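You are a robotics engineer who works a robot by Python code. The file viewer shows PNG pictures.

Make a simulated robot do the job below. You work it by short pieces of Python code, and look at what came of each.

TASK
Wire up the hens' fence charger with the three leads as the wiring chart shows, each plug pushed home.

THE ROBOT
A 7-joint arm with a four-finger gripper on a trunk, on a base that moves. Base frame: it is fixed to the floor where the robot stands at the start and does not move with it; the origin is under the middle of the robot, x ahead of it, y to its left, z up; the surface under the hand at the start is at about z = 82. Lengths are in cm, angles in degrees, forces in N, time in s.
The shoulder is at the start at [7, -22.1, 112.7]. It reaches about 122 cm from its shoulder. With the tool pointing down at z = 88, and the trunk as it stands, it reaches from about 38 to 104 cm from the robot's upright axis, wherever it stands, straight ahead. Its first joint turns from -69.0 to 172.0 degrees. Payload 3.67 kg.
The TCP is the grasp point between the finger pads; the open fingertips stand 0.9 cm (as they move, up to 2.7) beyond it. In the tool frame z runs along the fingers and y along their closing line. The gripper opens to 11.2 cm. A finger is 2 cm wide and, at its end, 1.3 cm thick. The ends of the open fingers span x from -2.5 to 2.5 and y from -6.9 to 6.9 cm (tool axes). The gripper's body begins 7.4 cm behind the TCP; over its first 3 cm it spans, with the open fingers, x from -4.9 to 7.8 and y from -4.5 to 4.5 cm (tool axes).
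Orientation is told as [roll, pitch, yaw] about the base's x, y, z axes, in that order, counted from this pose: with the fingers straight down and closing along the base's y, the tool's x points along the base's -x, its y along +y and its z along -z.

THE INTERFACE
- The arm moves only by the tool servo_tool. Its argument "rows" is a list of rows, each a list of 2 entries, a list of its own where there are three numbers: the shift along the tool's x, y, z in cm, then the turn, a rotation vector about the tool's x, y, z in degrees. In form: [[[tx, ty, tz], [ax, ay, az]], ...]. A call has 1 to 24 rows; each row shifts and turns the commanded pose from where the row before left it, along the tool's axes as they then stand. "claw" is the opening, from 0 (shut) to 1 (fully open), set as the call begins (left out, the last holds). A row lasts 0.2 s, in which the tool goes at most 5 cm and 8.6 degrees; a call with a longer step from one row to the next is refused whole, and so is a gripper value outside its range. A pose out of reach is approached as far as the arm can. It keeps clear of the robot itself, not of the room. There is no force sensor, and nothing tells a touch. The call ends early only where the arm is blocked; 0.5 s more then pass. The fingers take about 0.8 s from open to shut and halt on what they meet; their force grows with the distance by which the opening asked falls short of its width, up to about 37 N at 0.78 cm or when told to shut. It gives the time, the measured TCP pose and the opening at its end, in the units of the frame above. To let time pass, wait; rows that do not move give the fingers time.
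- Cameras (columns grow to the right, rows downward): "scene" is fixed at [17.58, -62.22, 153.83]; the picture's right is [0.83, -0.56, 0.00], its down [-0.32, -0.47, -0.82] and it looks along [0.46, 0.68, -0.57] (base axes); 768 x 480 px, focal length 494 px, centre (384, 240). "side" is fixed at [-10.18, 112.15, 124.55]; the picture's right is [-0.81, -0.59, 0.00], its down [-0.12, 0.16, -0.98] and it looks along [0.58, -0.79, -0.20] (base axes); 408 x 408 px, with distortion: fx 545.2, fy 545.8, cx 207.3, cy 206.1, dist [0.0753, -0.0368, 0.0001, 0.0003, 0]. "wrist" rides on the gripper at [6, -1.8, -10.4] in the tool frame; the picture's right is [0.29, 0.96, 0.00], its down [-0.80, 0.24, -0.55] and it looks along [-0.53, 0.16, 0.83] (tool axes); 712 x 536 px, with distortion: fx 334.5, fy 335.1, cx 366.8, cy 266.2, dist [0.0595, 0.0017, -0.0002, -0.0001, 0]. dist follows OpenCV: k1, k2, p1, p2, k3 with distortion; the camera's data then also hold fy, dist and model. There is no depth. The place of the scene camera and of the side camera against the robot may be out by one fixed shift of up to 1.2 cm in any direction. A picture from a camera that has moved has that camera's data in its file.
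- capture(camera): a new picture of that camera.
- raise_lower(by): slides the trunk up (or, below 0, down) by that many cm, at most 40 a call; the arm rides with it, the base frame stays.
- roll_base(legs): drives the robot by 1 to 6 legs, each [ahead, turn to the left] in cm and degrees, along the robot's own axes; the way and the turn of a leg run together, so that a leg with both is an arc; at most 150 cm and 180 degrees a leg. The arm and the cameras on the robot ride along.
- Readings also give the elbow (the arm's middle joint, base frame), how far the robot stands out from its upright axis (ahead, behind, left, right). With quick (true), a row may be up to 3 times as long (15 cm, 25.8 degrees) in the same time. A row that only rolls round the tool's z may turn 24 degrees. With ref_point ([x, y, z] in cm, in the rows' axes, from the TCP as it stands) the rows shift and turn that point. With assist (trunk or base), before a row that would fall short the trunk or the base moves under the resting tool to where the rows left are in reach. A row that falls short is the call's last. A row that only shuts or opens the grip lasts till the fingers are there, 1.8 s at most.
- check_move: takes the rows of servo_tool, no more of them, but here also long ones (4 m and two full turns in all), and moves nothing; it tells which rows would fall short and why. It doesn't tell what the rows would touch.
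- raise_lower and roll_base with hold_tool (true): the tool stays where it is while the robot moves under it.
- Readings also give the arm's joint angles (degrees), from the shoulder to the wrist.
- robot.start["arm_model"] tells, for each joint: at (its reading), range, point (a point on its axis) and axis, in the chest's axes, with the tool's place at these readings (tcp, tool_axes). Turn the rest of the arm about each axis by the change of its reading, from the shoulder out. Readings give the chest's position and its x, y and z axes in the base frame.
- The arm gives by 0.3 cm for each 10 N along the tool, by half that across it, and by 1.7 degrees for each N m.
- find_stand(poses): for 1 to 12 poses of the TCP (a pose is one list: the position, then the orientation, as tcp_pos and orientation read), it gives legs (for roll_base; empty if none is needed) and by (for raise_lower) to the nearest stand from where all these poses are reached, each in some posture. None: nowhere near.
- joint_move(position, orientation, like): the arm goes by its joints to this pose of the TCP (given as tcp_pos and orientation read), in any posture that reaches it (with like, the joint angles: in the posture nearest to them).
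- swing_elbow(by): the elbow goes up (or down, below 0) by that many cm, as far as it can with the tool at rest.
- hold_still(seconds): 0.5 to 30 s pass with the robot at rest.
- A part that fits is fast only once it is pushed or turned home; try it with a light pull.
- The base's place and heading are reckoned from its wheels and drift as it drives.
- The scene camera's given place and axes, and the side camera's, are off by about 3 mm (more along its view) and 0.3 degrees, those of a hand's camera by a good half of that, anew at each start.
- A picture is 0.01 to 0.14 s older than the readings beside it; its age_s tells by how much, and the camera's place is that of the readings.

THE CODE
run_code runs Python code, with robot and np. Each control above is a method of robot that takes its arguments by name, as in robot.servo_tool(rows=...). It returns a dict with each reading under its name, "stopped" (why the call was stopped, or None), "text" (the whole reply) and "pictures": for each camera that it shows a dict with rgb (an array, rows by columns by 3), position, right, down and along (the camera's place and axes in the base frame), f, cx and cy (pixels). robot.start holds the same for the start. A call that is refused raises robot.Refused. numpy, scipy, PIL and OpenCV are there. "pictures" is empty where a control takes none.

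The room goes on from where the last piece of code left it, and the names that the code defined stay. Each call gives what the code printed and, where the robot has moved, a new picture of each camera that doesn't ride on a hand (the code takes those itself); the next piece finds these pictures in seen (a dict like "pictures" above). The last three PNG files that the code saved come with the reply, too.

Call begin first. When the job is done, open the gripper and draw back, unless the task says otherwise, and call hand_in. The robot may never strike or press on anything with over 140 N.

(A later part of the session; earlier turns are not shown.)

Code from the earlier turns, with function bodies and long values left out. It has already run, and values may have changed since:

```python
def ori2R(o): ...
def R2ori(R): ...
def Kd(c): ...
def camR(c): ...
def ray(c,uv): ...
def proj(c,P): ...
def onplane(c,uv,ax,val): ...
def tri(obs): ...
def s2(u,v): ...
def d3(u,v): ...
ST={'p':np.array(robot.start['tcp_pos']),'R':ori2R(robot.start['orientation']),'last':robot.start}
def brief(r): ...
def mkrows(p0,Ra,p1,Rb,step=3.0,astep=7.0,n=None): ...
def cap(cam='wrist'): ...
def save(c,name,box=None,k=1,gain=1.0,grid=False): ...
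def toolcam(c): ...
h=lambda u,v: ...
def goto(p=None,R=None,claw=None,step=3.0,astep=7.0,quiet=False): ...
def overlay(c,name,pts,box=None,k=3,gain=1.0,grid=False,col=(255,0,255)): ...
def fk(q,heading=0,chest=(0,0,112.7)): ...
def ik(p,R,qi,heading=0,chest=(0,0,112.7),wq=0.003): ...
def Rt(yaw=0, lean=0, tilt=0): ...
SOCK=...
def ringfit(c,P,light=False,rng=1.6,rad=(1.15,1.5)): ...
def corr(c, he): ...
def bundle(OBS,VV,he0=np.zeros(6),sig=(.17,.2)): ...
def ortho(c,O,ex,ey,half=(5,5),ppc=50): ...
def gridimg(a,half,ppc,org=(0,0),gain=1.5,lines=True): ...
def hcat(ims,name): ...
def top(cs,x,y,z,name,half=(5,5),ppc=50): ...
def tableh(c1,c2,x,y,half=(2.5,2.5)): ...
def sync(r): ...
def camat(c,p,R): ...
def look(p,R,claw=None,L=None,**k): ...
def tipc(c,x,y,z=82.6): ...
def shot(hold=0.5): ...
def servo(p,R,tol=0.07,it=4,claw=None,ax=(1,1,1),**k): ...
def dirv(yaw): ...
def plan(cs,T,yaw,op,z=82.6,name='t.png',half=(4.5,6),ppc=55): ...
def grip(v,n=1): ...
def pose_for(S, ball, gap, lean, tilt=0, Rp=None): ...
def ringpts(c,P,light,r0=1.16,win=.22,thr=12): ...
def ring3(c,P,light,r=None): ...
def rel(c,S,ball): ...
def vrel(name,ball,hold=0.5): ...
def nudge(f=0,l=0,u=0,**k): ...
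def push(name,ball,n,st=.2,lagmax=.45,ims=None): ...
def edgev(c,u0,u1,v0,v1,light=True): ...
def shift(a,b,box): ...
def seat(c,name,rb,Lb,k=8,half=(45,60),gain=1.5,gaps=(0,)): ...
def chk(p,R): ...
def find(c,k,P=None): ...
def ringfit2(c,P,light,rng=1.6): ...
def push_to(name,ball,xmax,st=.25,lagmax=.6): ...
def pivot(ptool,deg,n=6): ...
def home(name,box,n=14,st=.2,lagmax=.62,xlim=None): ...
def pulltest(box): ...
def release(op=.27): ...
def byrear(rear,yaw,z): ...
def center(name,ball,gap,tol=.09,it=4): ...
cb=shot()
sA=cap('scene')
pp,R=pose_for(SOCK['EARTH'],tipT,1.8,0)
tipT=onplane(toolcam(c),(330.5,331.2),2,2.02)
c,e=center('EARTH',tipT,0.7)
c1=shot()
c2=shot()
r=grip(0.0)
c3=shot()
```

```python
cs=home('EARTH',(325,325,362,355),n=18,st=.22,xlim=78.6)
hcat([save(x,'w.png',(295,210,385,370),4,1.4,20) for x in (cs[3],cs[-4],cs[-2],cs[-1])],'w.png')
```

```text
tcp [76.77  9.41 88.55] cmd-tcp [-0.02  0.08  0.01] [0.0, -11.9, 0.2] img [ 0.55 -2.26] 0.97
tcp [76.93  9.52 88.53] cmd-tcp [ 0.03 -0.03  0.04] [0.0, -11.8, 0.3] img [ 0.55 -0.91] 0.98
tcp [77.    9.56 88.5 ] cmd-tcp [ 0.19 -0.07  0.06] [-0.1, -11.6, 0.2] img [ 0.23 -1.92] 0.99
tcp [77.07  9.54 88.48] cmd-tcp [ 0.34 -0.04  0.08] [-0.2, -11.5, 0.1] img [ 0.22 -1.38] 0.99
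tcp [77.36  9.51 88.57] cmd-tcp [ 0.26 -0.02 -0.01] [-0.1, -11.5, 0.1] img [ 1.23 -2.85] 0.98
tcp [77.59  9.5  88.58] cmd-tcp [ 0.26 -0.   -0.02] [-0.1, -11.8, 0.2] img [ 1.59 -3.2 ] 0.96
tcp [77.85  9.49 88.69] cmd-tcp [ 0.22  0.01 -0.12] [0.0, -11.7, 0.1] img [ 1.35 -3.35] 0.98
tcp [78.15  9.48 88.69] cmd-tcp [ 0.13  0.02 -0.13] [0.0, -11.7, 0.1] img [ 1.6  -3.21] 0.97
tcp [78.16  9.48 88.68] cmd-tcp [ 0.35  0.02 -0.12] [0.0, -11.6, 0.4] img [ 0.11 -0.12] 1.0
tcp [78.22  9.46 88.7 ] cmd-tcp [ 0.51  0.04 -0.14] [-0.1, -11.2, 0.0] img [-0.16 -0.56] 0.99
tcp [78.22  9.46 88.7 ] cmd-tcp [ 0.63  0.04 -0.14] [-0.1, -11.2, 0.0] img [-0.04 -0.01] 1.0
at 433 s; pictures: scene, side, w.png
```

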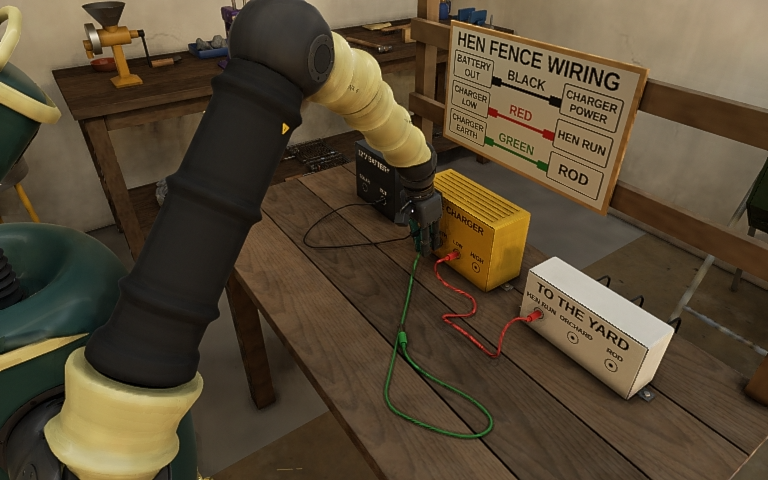

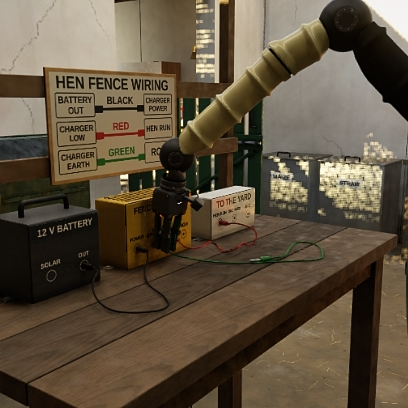

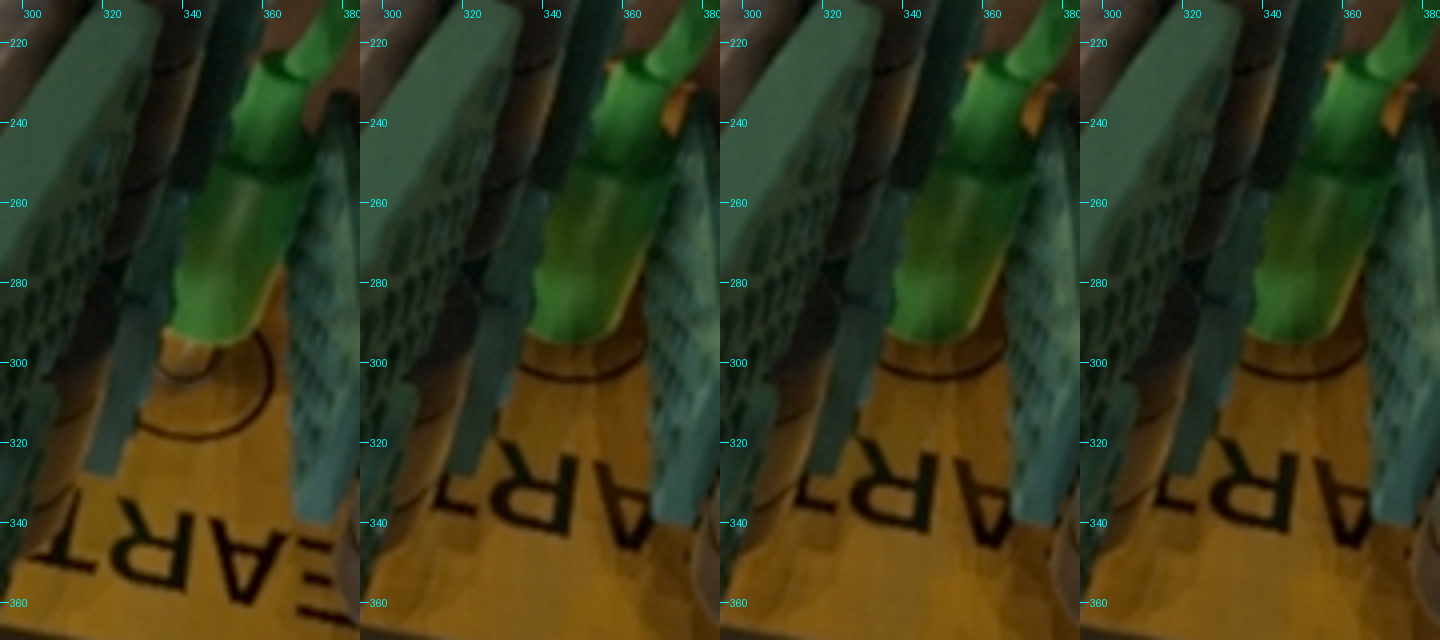

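```python
pulltest((328,318,364,345))
r=grip(.27);ca=shot(1.0)
seat(ca,'EARTH',.7,2.6)
```

```text
-0.63 (array([0.16, 0.55]), 0.98) [ 0.02 -0.03 -0.05]
-0.22 (array([0.1 , 0.99]), 1.0) [-0.13  0.02 -0.02]
0.73 (array([-0.06,  0.12]), 1.0) [ 0.51 -0.   -0.1 ]
-0.38 (array([-0.17,  0.47]), 0.98) [ 0.2   0.01 -0.03]
EARTH (array([82.15,  9.38, 87.01]), 1.15, 52, np.float64(0.0039895559688114535))
at 439 s; pictures: scene, side, tmp.png
```

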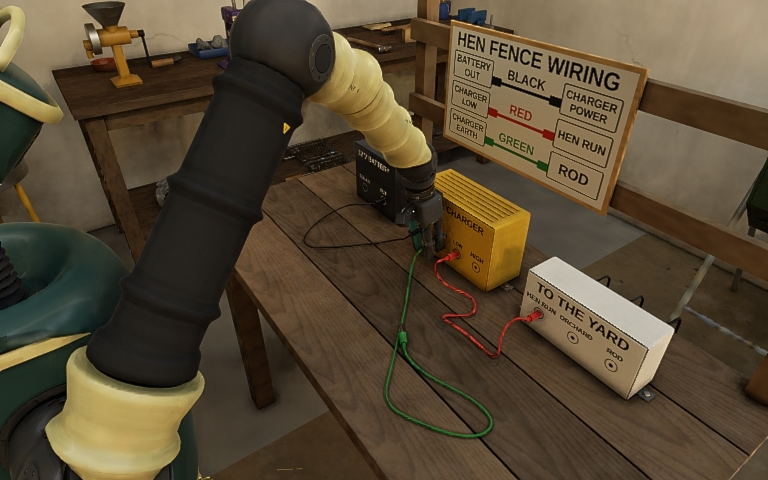

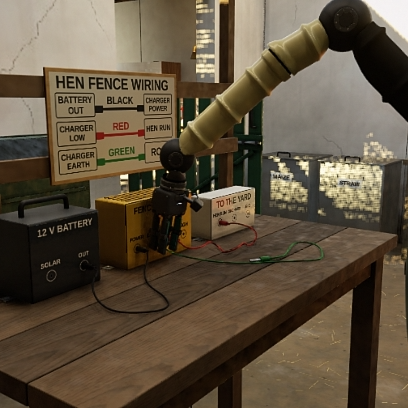

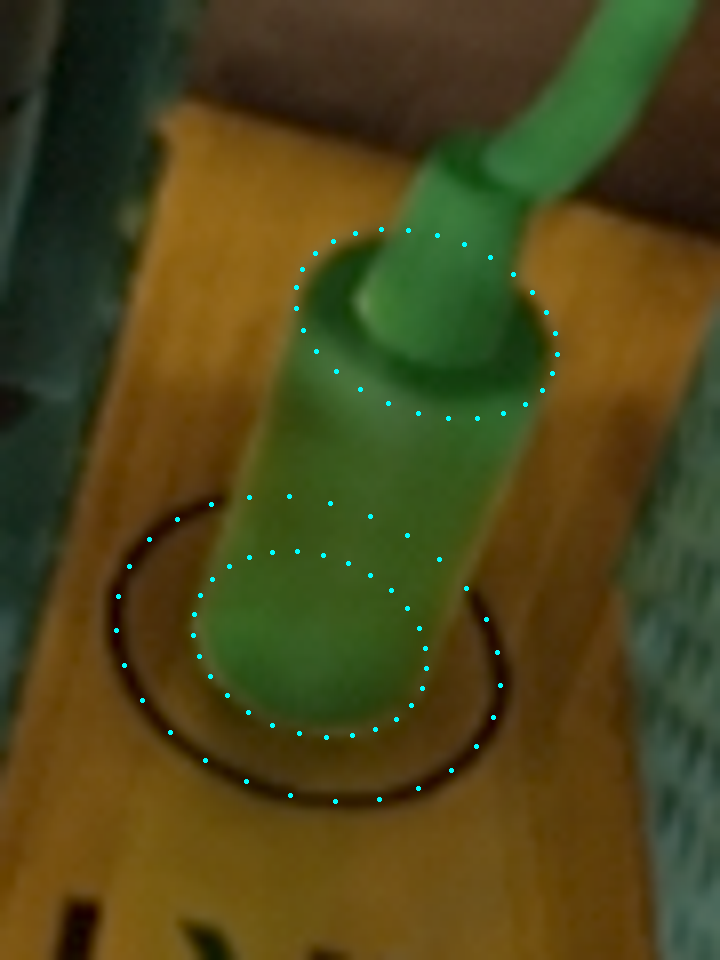

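```python
nudge(-.1)
r=grip(.15);r=grip(0.0);ref=shot()
for f in (.25,.2,.15,.1,-.55):
    nudge(f);c=shot(0.5);print(f,shift(ref,c,(328,318,364,345)),ST['p']-c['tp'])
ca,c0=release()
hcat([seat(x,'EARTH',.7,2.6) for x in (ca,c0)],'w.png')
r=goto(ST['p']+[-1.5,0,9],step=1.5)
r=goto([64,-6,98],Rt(60),claw=.9)
cg=look([58,-13,92],Rt(85))
top([cg],59,-12,82.7,'t.png',half=(9,9),ppc=45)
```

```text
0.25 (array([-0.52, -0.87]), 0.97) [ 0.14 -0.14  0.07]
0.2 (array([-0.52, -1.09]), 0.97) [ 0.34 -0.03  0.01]
0.15 (array([-0.48, -0.92]), 0.97) [ 0.49 -0.02  0.  ]
0.1 (array([-0.51, -1.22]), 0.97) [ 0.58 -0.03 -0.  ]
-0.55 (array([-0.55, -0.72]), 0.96) [-0.02 -0.04 -0.  ]
EARTH (array([82.18,  9.42, 86.94]), 1.15, 51, np.float64(0.0026031129391264063))
EARTH (array([82.28,  9.37, 86.92]), 1.15, 48, np.float64(0.002331252078113244))
t 451.2 tcp [74.91, 9.58, 99.68] ori [0.4, -11.9, -0.1] open 3.06 stopped None j [152.2, -10.4, 24.8, 94.8, -11.1, -45.6, 34.2]
  err [ 0.16  0.1  -0.04] [ 0.27  0.   -0.29] ["joints allow a turn about the tool's z of: [20.0, -240.0]"]
t 453.4 tcp [64.15, -6.03, 97.95] ori [-0.1, -0.1, 59.9] open 10.1 stopped None j [152.9, 14.8, 31.0, 112.6, -32.0, -54.2, -15.7]
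  err [ 0.15 -0.03 -0.05] [ 0.04 -0.14 -0.1 ] ["joints allow a turn about the tool's z of: [140.0, -180.0]"]
t 454.7 tcp [58.05, -12.76, 91.91] ori [-0.2, 0.0, 85.0] open 10.1 stopped None j [152.9, 24.2, 28.8, 124.8, -45.3, -49.6, -32.9]
  err [ 0.05  0.24 -0.09] [-0.02 -0.2  -0.  ] ["joints allow a turn about the tool's z of: [180.0, -160.0]"]
at 455 s; pictures: scene, side, tmp.png, w.png, t.png
```

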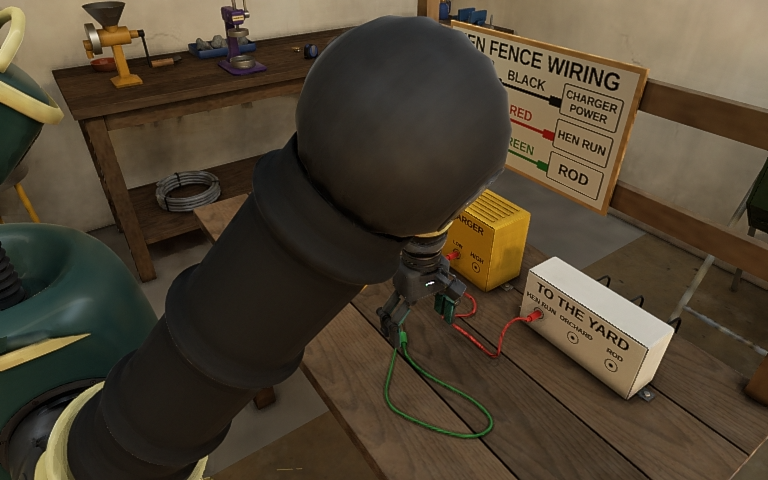

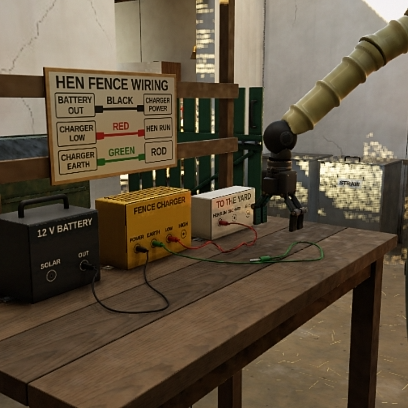

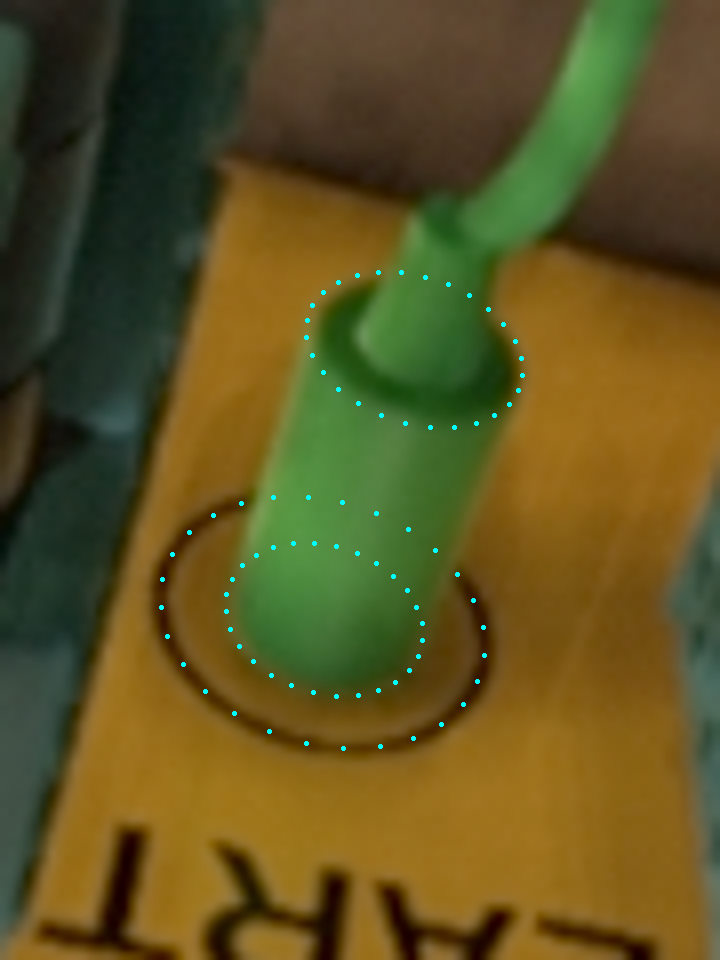

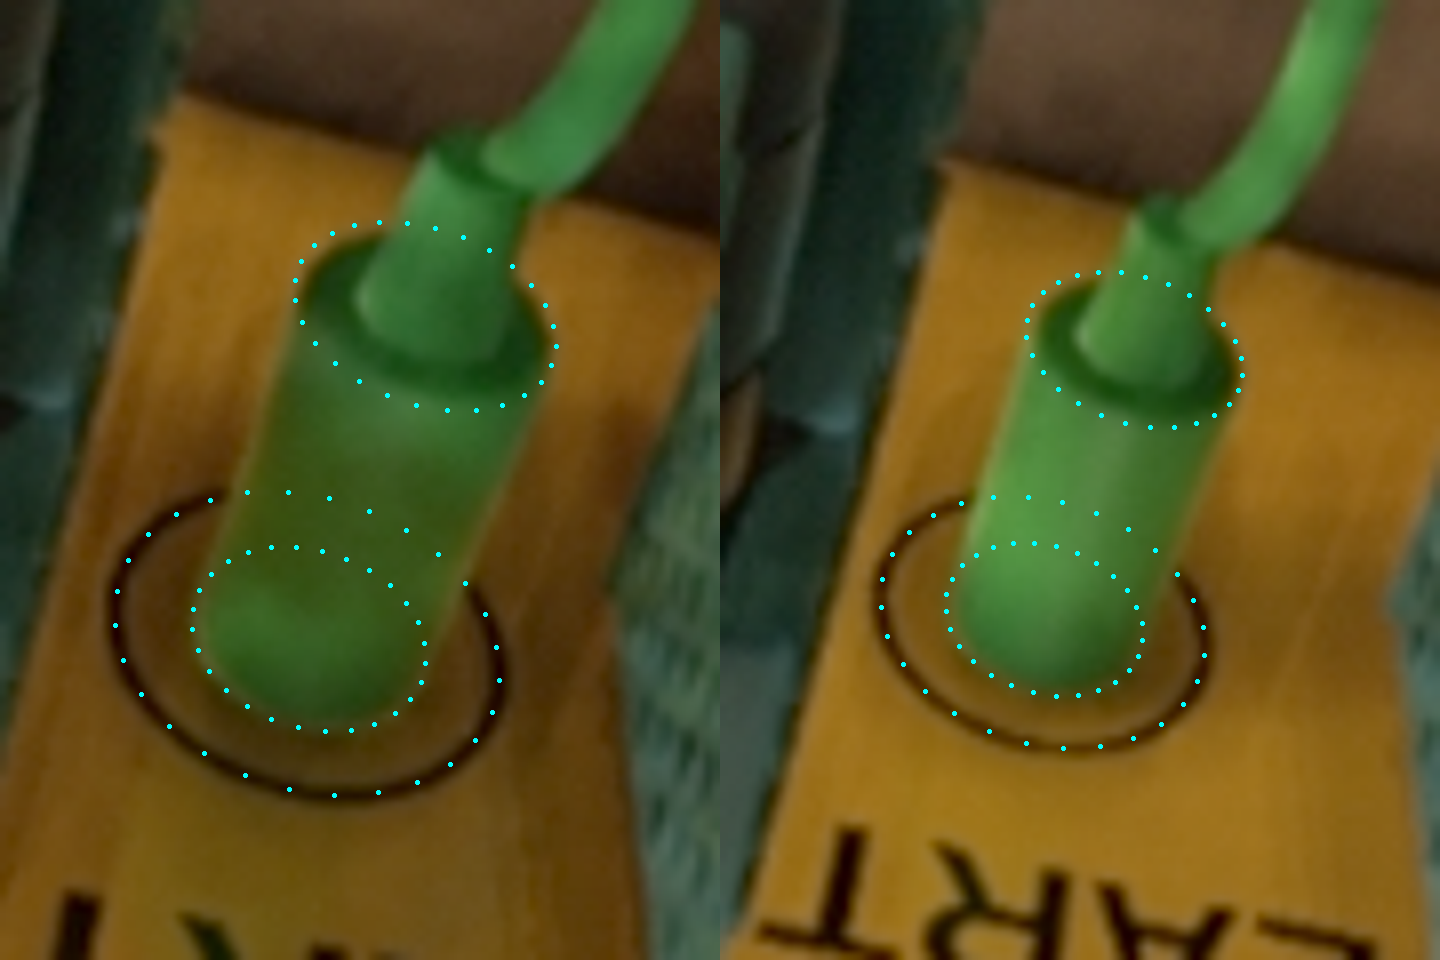

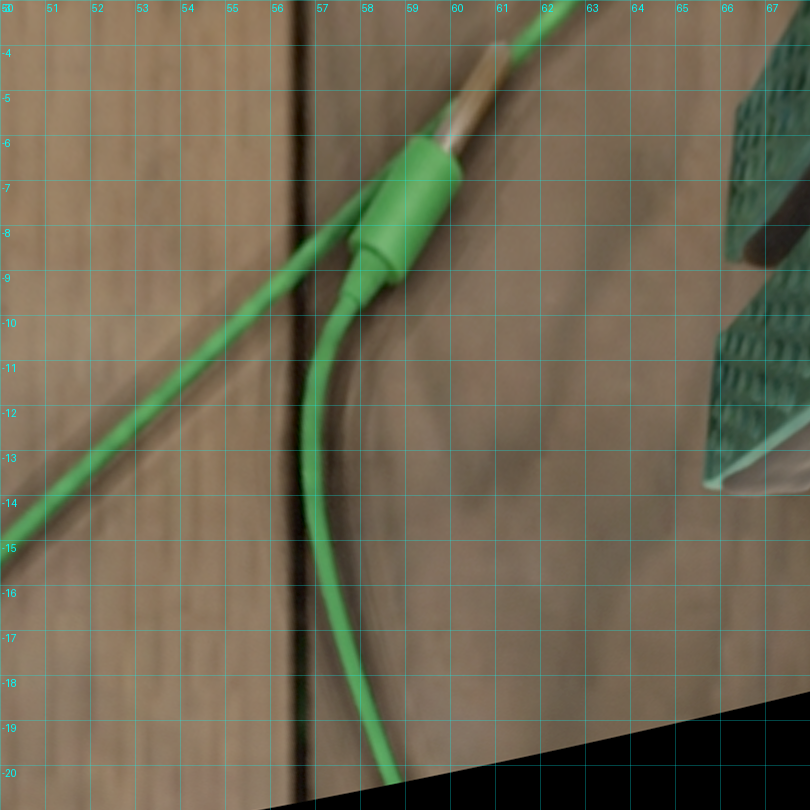

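```python
r=robot.swing_elbow(by=15);brief(r);sync(r)
yaw=59.3;d=dirv(yaw);rt=dirv(yaw-90)
T=np.array([61.2,-3.95,85.22])-6.0*d
c=servo(T+[0,0,2.2],Rt(yaw),claw=0.22,it=2)
plan([cg,c],T,yaw,2.4,z=82.75,half=(5,7.5))
```

```text
t 456.7 tcp [58.08, -12.79, 92.01] ori [-0.2, 0.1, 84.9] open 10.1 stopped None j [160.5, 4.8, 13.9, 124.8, -14.8, -38.1, -60.8]
servo: at [58.12 -9.29 87.35] err [-0.02 -0.18 -0.07] [0.14 0.49 0.17] open 2.4 j [157.0, -3.9, 13.1, 124.5, -2.5, -32.7, -43.0]
at 460 s; pictures: scene, side, t.png
```

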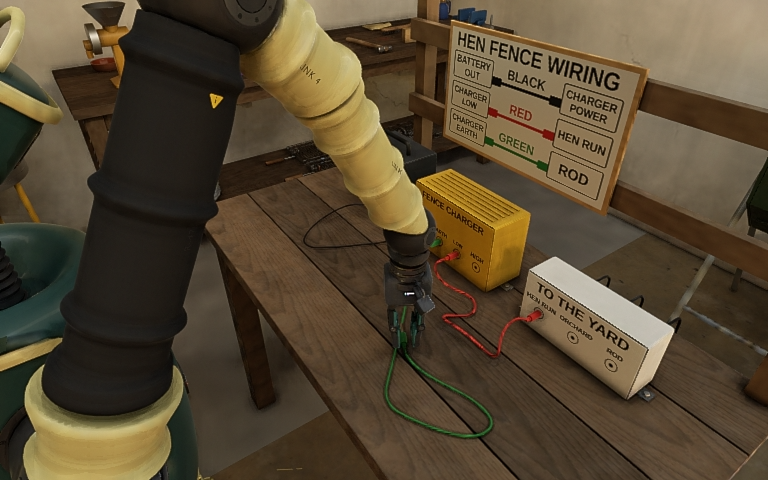

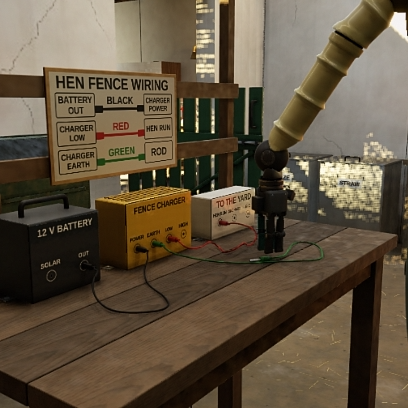

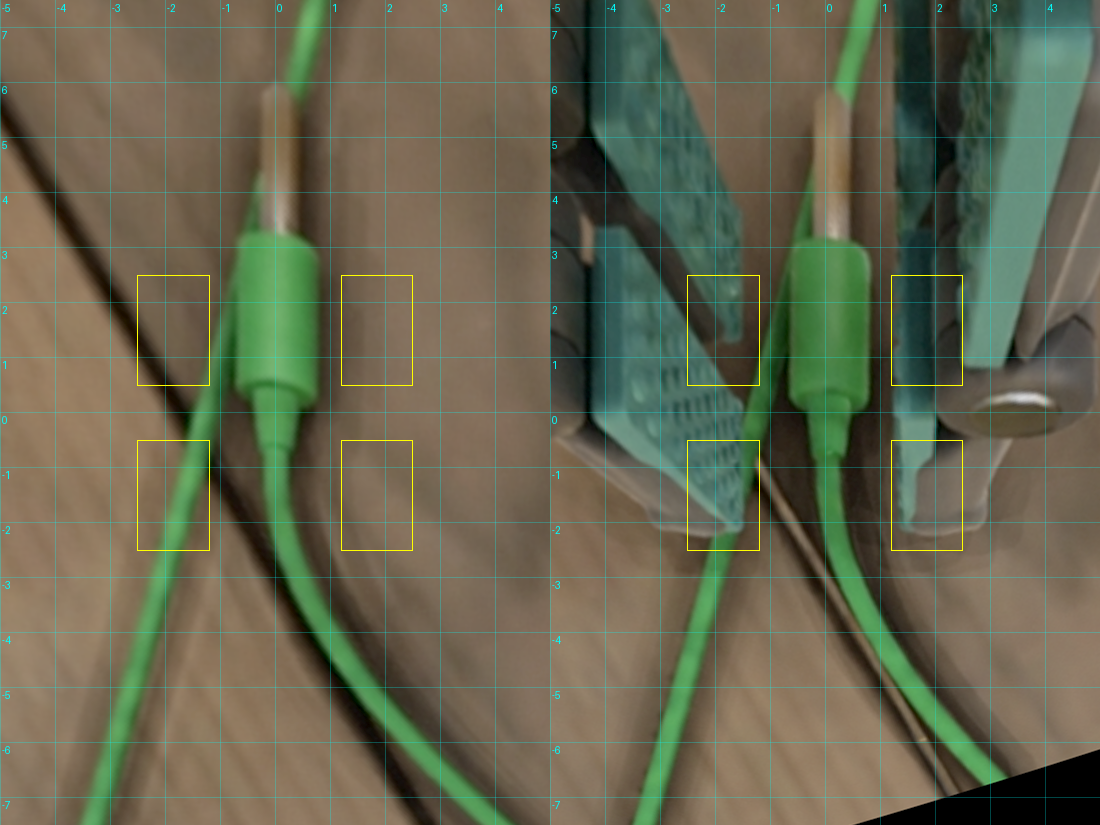

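```python
c=servo(T+0.2*rt+[0,0,1.2],Rt(yaw),claw=.18,it=1)
c=servo(T+0.2*rt,Rt(yaw),step=.6,it=2)
r=grip(0.09);r=grip(0.09,2);brief(r)
c1=shot()
r=goto(ST['p']+[0,0,.8],step=.4,quiet=True)
r=goto(ST['p']+2.5*rt,step=.8,quiet=True)
c2=shot()
hcat([save(x,'w.png',(260,60,460,380),3,1.3,20) for x in(c1,c2)],'w.png')
```

```text
servo: at [58.35 -9.23 86.34] err [ 0.05 -0.02 -0.08] [-0.16  0.09  0.19] open 2.03 j [156.1, -4.4, 12.9, 124.6, -2.7, -31.2, -42.8]
servo: at [58.25 -9.12 85.25] err [-0.06  0.09  0.03] [ 0.26 -0.1  -0.39] open 2.03 j [155.0, -4.5, 12.9, 125.1, -2.6, -29.4, -42.4]
t 464.9 tcp [58.3, -9.12, 85.22] ori [0.1, -0.2, 58.9] open 1.43 stopped None j [154.9, -4.4, 12.9, 125.0, -2.6, -29.4, -42.4]
at 468 s; pictures: scene, side, w.png
```

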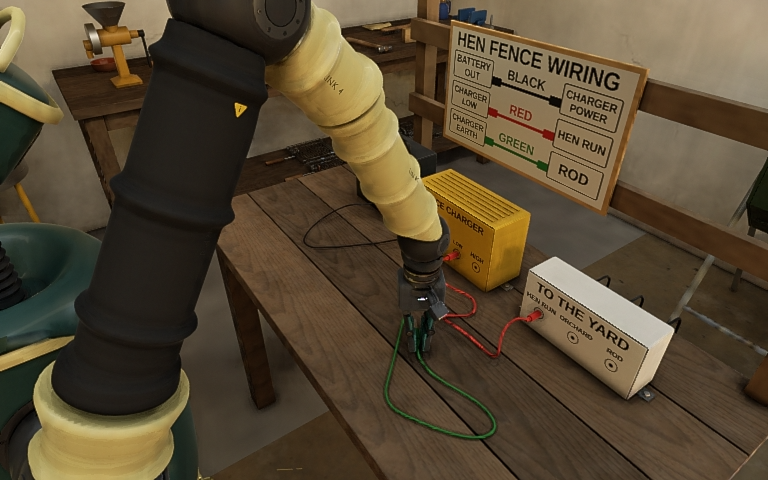

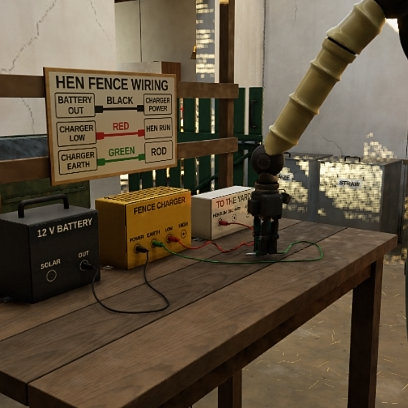

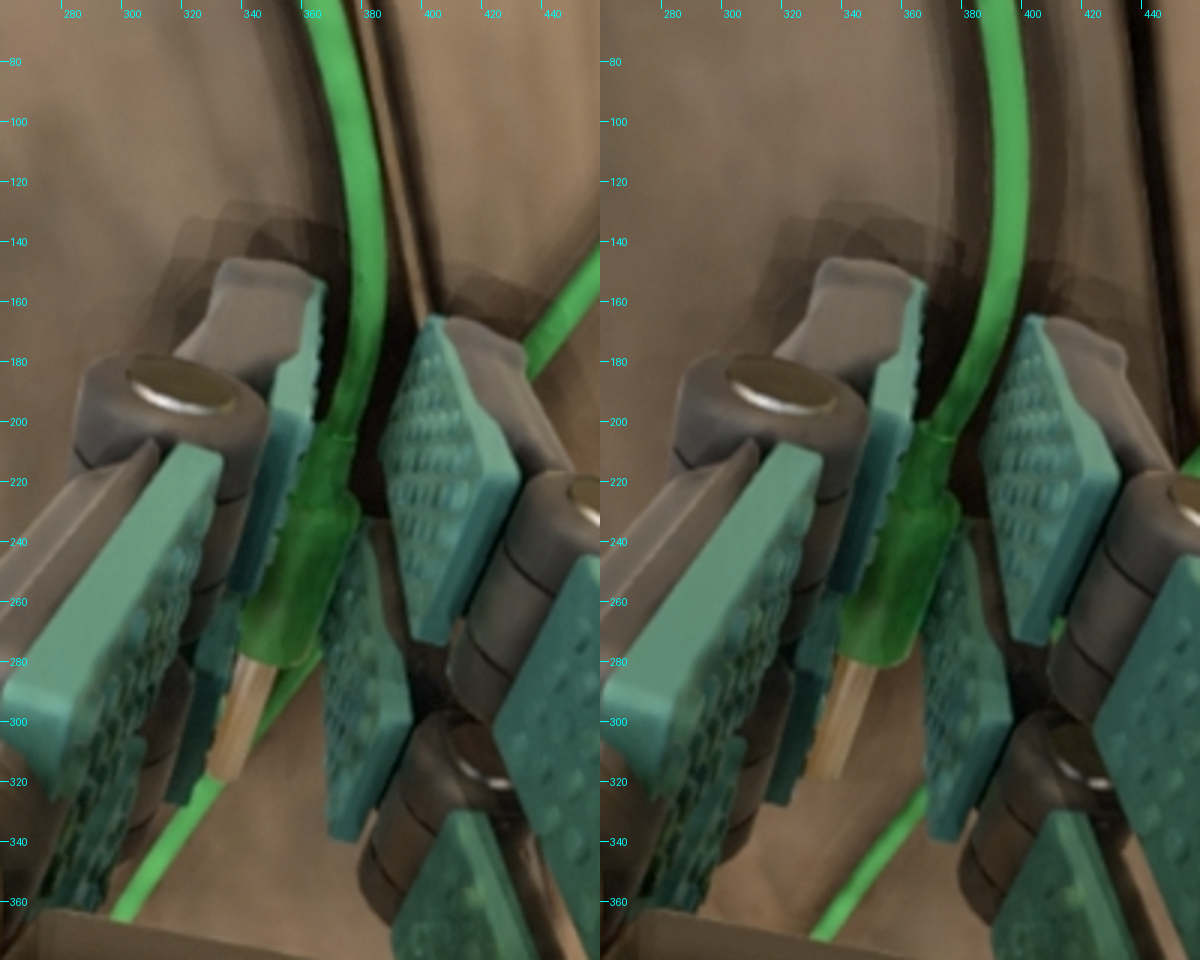

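```python
yaw=62;d=dirv(yaw);rt=dirv(yaw-90)
r=goto([61.5,-14.5,86],Rt(yaw),step=.8,quiet=True)
c=servo([61.5,-14.5,85.25],Rt(yaw),step=.4,it=1)
r=grip(.16);r=grip(.22)
c1=shot(1.5)
plan([c,c1],c1['tp'],yaw,2.4,z=82.71,half=(5,7.5));print(c1['tp'])
```

```text
servo: at [ 61.42 -14.54  85.21] err [-0.08 -0.04 -0.04] [-0.07 -0.1   0.23] open 1.43 j [153.1, -0.6, 8.1, 122.2, -6.2, -31.0, -48.6]
[ 61.43 -14.48  85.12]
at 474 s; pictures: scene, side, t.png
```

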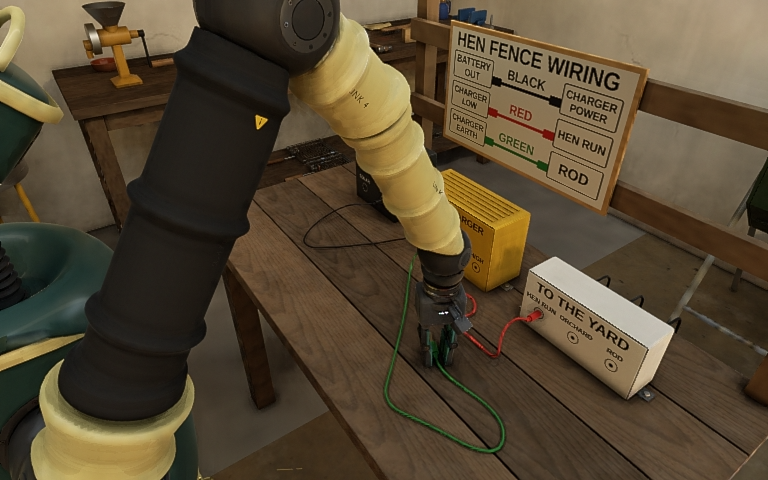

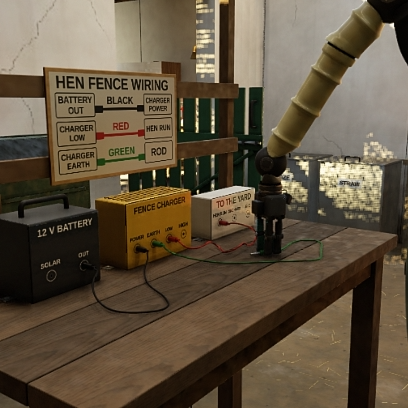

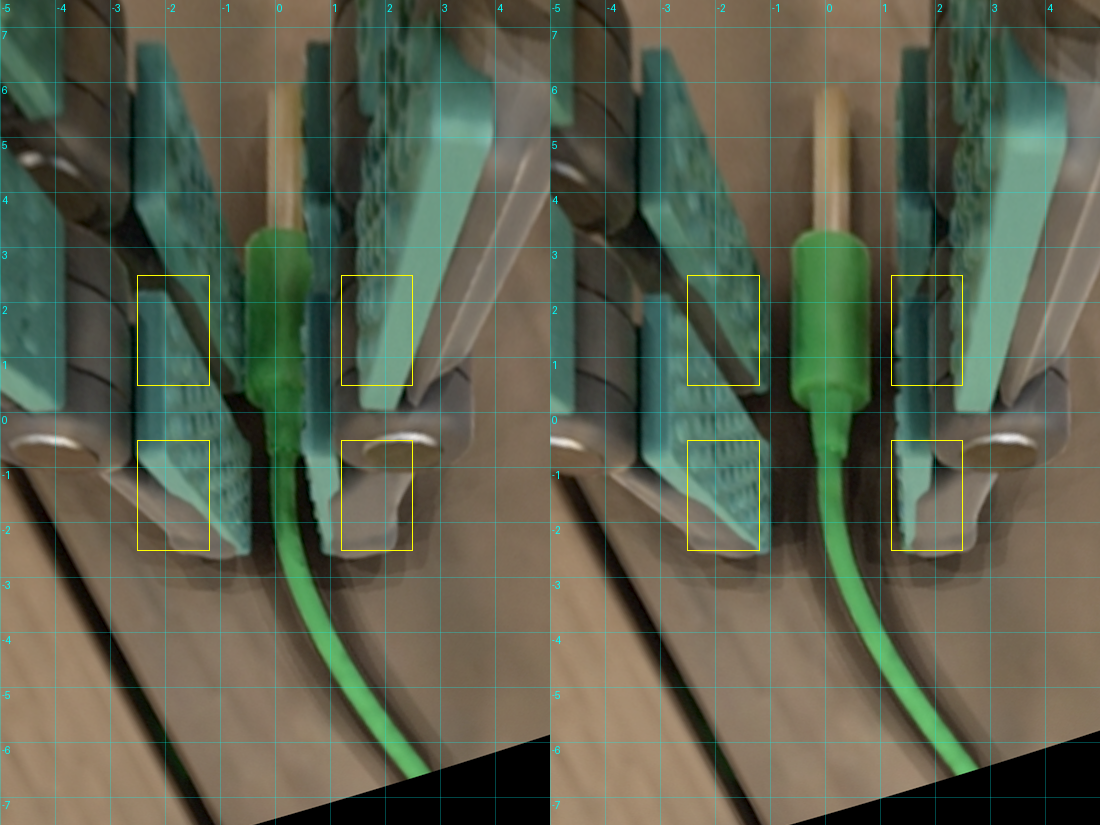

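```python
T=c1['tp']-0.65*d;T[2]=84.82
c=servo(T,Rt(yaw),step=.4,it=2)
r=grip(0.16);r=grip(0.11);r=grip(0.0);brief(r)
ca=shot(0.5);print(ca['tp'])
r=goto(ST['p']+[0,0,3],step=1,quiet=True)
cb=shot()
r=goto([66,-24,94],Rt(35),step=1.2,astep=5)
r=goto([70,-36.5,92],Rt(0),step=1.2,astep=5)
tipT=np.array([-6.25,-0.12,ca['tp'][2]-82.71])
pp,R=pose_for(SOCK['ROD'],tipT,2.0,0)
c=servo(pp,R,step=1,it=1);print(ST['last']['elbow'])
print(find(c,'ROD'))
hcat([save(x,'w.png',(285,220,395,380),6,1.3,20) for x in (cb,c)],'w.png')
save(c,'v0.png',k=2,gain=1.2)
```

```text
servo: at [ 61.22 -15.07  84.8 ] err [ 0.1  -0.01 -0.02] [0.2  0.24 0.08] open 2.45 j [152.7, -0.1, 7.8, 122.4, -6.4, -30.8, -48.8]
t 478.8 tcp [61.2, -15.15, 84.69] ori [0.3, -0.1, 62.0] open 1.44 stopped None j [152.6, 0.0, 7.8, 122.4, -6.4, -30.8, -48.8]
[ 61.21 -15.12  84.77]
t 483.3 tcp [65.93, -23.94, 94.02] ori [-0.1, 0.1, 35.1] open 1.36 stopped None j [157.7, 1.0, -2.4, 114.5, -0.1, -43.3, -37.0]
  err [-0.07  0.06  0.02] [-0.14  0.02  0.1 ] ["joints allow a turn about the tool's z of: [60.0, -190.0]"]
t 486.1 tcp [69.87, -36.57, 92.0] ori [0.1, -0.3, -0.1] open 1.43 stopped None j [151.0, 1.9, -16.1, 107.1, 8.8, -44.5, -20.5]
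  err [-0.13 -0.07  0.  ] [ 0.1 -0.3 -0.1] ["joints allow a turn about the tool's z of: [80.0, -210.0]"]
servo: at [ 74.23 -36.59  89.04] err [-0.02 -0.05 -0.01] [ 0.03 -0.09  0.11] open 1.36 j [145.6, 2.7, -15.0, 101.5, 8.9, -44.8, -19.9]
[39.61, -24.75, 142.35]
(array([ 82.27, -36.68,  86.95]), 1.15, 50, np.float64(0.0022353668770874746))
at 489 s; pictures: scene, side, w.png, v0.png
```

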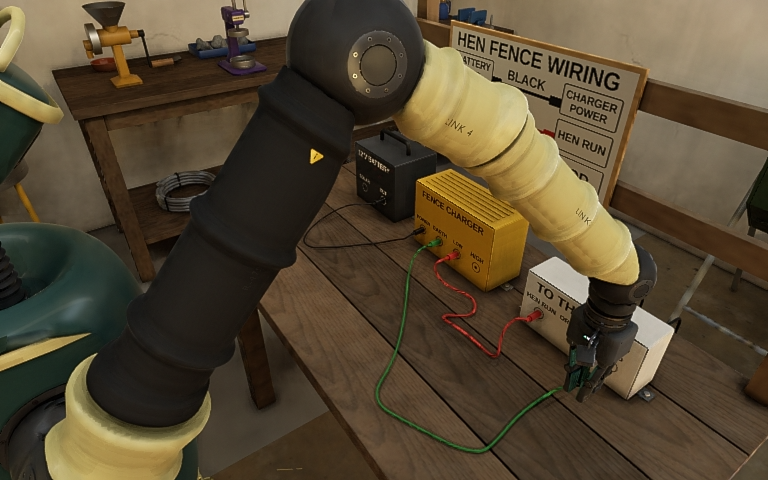

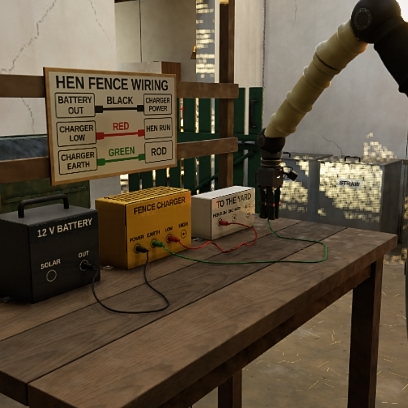

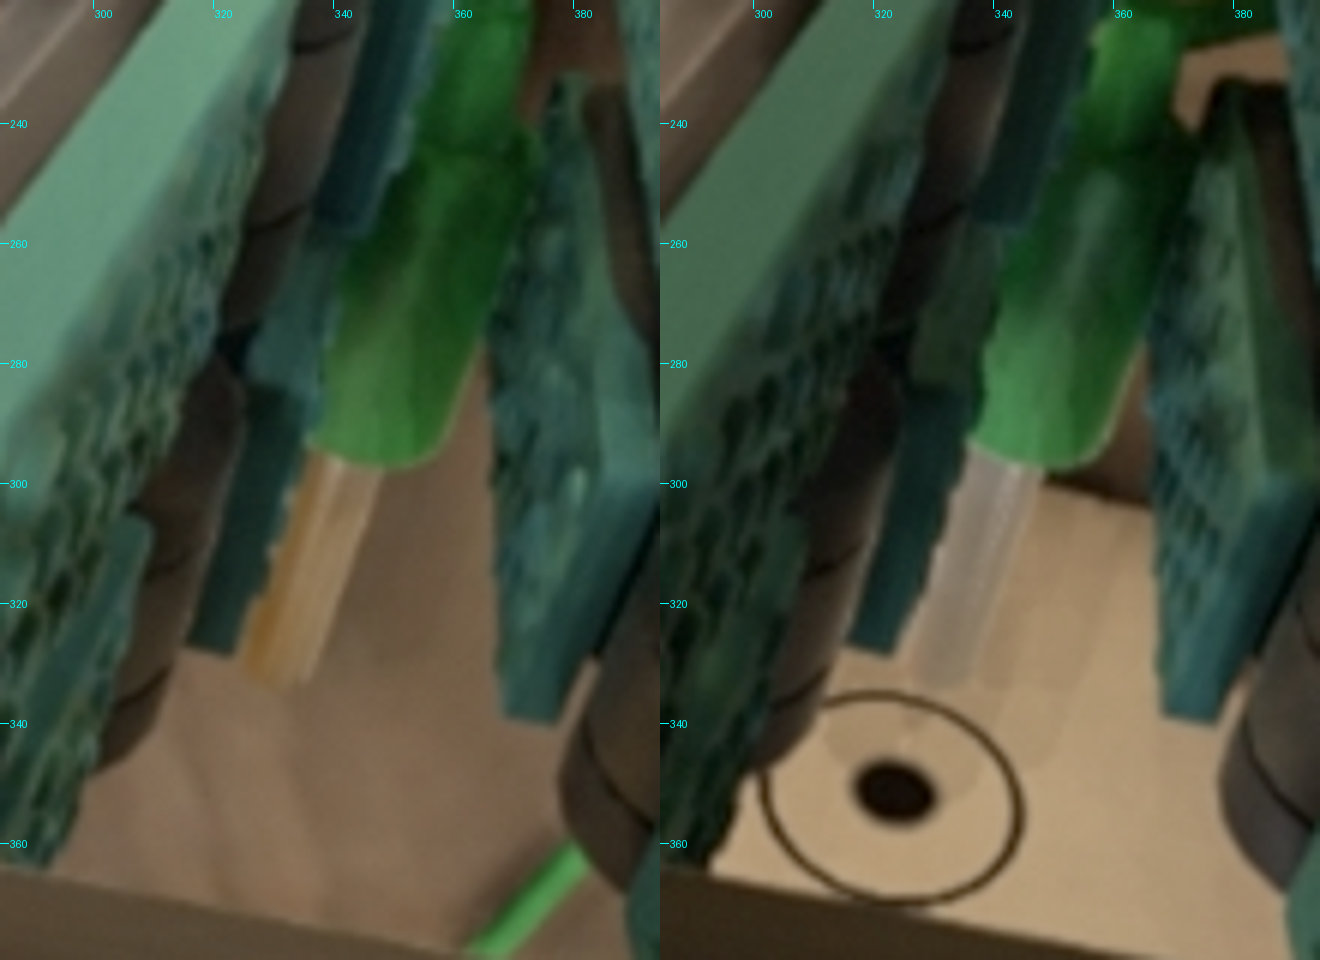

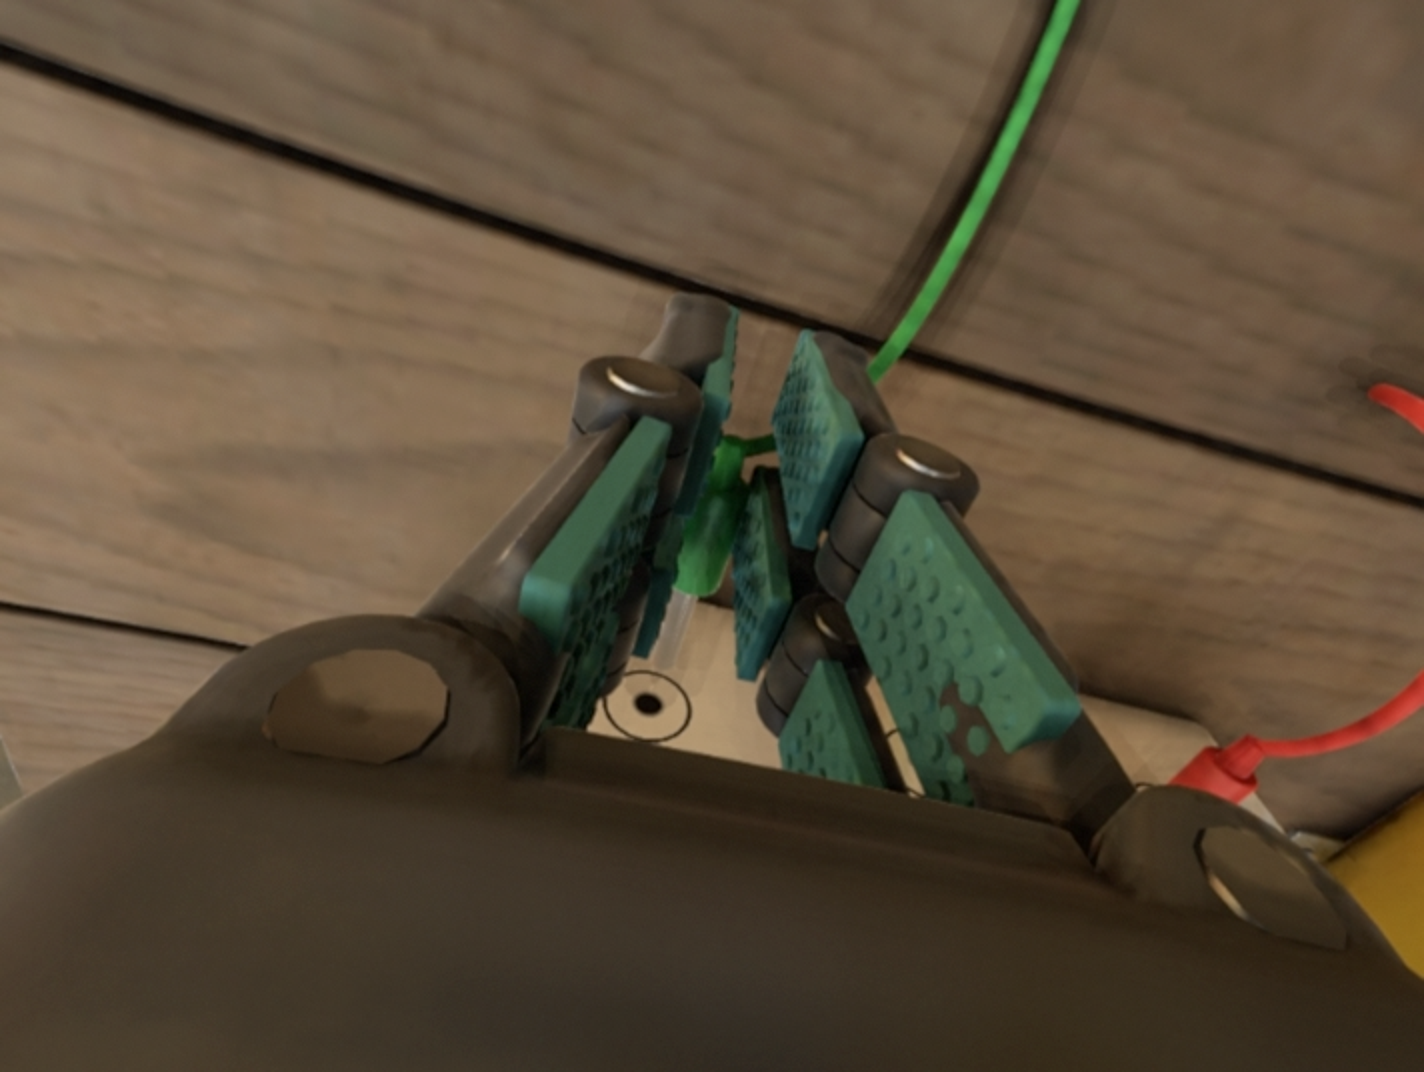

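```python
tipT=onplane(toolcam(c),(331.9,328.2),2,2.04);print(tipT)
SOCK['ROD']=np.array([82.27,-36.68,86.95])
c,e=center('ROD',tipT,0.7)
if np.abs(e[1:]).max()<.16:
    nudge(0.15,-.4*e[1],-.4*e[2])
    cs=push_to('ROD',tipT,82.27-5.0,st=.3)
    if ST['p'][0]-cs[-1]['tp'][0]<.4:
        cs2=home('ROD',(335,322,365,356),n=16,st=.22,xlim=79.2)
        hcat([save(x,'w.png',(295,210,385,370),4,1.3,20) for x in (c,cs[-1],cs2[-4],cs2[-1])],'w.png')
```

```text
[-6.17 -0.14  2.04]
  rel [-1.88  0.    0.07] S [ 82.29 -36.68  86.93] 51 0.002 tcp-cmd [ 0.14 -0.15 -0.16] open 1.36
  rel [-0.82  0.03  0.02] S [ 82.3  -36.77  87.02] 43 0.002 tcp-cmd [ 0.04 -0.21 -0.07] open 1.36
tcp [ 75.68 -36.58  88.97] cmd-tcp [0.04 0.13 0.16] [0.0, -0.1, 0.5] rel (array([-0.46,  0.03,  0.02]), 40)
tcp [ 75.87 -36.51  88.99] cmd-tcp [0.15 0.06 0.14] [0.0, -0.1, 0.5] rel (array([-0.19,  0.06,  0.02]), 40)
tcp [ 76.21 -36.56  89.11] cmd-tcp [0.12 0.11 0.02] [0.0, -0.2, 0.5] rel (array([0.06, 0.01, 0.07]), 42)
tcp [ 76.58 -36.7   89.05] cmd-tcp [0.04 0.26 0.08] [0.2, -0.2, 0.5] rel (array([ 0.42, -0.01,  0.06]), 42)
tcp [ 76.82 -36.6   89.01] cmd-tcp [0.11 0.16 0.12] [0.2, -0.2, 0.6] rel (array([ 0.67, -0.01,  0.08]), 40)
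tcp [ 77.07 -36.64  89.08] cmd-tcp [0.15 0.2  0.05] [0.1, -0.1, 0.8] rel (array([ 0.89, -0.01,  0.08]), 36)
tcp [ 77.2  -36.59  89.07] cmd-tcp [0.22 0.15 0.06] [0.0, 0.0, 0.5] rel (array([1.09, 0.01, 0.06]), 32)
tcp [ 77.37 -36.62  89.09] cmd-tcp [0.27 0.18 0.04] [0.2, -0.2, 0.7] img [ 1.68 -3.15] 0.97
tcp [ 77.61 -36.7   89.14] cmd-tcp [ 0.25  0.26 -0.01] [0.3, 0.0, 0.8] img [ 1.03 -2.29] 0.99
tcp [ 77.63 -36.64  89.03] cmd-tcp [0.45 0.21 0.1 ] [0.0, 0.1, 0.7] img [ 0.47 -1.6 ] 0.95
tcp [ 77.75 -36.57  89.02] cmd-tcp [0.45 0.14 0.12] [0.0, 0.2, 0.6] img [ 0.33 -1.19] 0.97
tcp [ 78.   -36.66  89.03] cmd-tcp [0.32 0.23 0.1 ] [0.1, 0.0, 0.5] img [ 1.45 -4.36] 0.92
tcp [ 78.15 -36.58  88.96] cmd-tcp [0.39 0.15 0.17] [0.1, 0.0, 0.6] img [ 1.06 -2.27] 0.98
tcp [ 78.33 -36.62  89.02] cmd-tcp [0.33 0.19 0.12] [0.1, 0.0, 0.6] img [ 1.26 -3.31] 0.97
tcp [ 78.57 -36.59  89.07] cmd-tcp [0.31 0.16 0.06] [0.0, 0.1, 0.4] img [ 1.64 -4.3 ] 0.94
tcp [ 78.69 -36.57  89.08] cmd-tcp [0.41 0.14 0.05] [0.2, 0.3, 0.3] img [ 1.13 -3.07] 0.98
tcp [ 78.69 -36.57  89.08] cmd-tcp [0.53 0.14 0.05] [0.2, 0.3, 0.3] img [-0.03 -0.  ] 1.0
tcp [ 78.71 -36.59  89.11] cmd-tcp [0.63 0.17 0.03] [0.1, 0.6, 0.3] img [ 0.13 -0.3 ] 0.99
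at 506 s; pictures: scene, side, w.png
```

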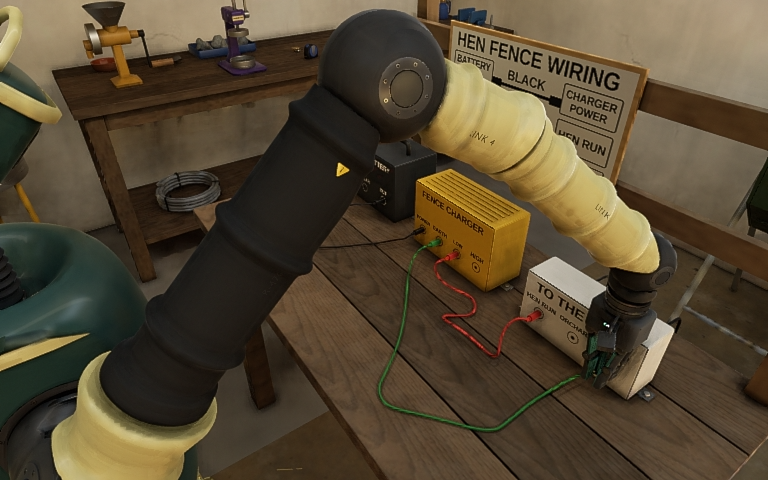

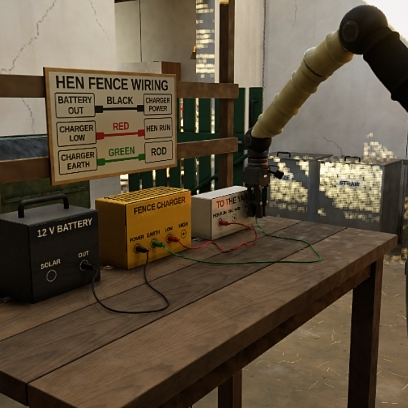

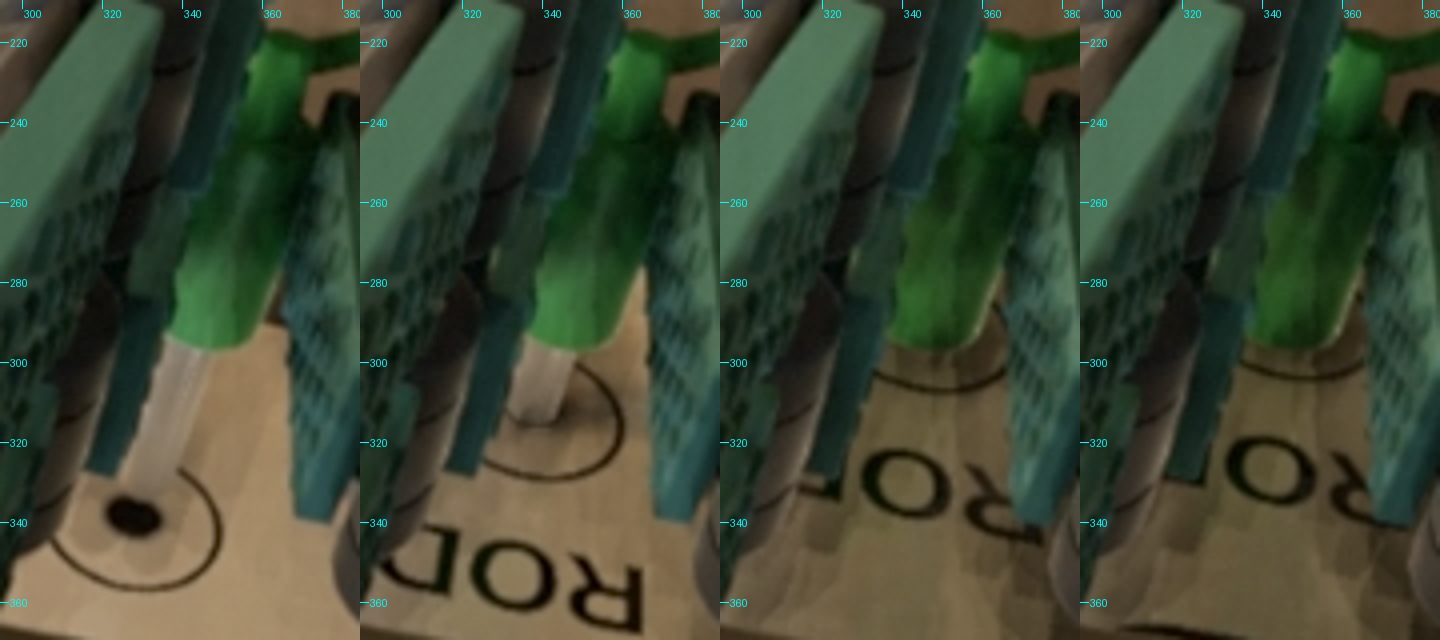

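```python
ref=shot(0);nudge(.13);c=shot();print(shift(ref,c,(328,316,364,342)),ST['p']-c['tp'])
pulltest((328,316,364,342))
ca,c0=release()
hcat([seat(x,'ROD',.7,2.6) for x in (ca,c0)],'w.png')
r=goto(ST['p']+[-1.5,0,8],step=1.5,claw=.27)
```

```text
(array([-0.01, -0.18]), 0.99) [0.73 0.14 0.01]
-0.73 (array([-0.5 ,  0.85]), 0.97) [0.05 0.08 0.1 ]
-0.22 (array([-0.66,  1.15]), 0.98) [-0.18  0.16  0.13]
0.83 (array([-0.19,  0.02]), 1.0) [0.7  0.15 0.06]
-0.48 (array([-0.68,  0.44]), 0.96) [0.15 0.11 0.01]
ROD (array([ 82.27, -36.72,  86.99]), 1.15, 55, np.float64(0.0029619149811175305))
ROD (array([ 82.37, -36.71,  86.89]), 1.15, 49, np.float64(0.0021909883656208162))
t 515.3 tcp [75.75, -36.66, 99.15] ori [0.0, 0.3, 0.2] open 3.04 stopped None j [150.4, 1.3, -16.0, 95.7, 8.1, -55.9, -18.6]
  err [ 0.08 -0.22 -0.18] [-0.01  0.28 -0.15] ["joints allow a turn about the tool's z of: [80.0, -200.0]"]
at 515 s; pictures: scene, side, tmp.png, w.png
```

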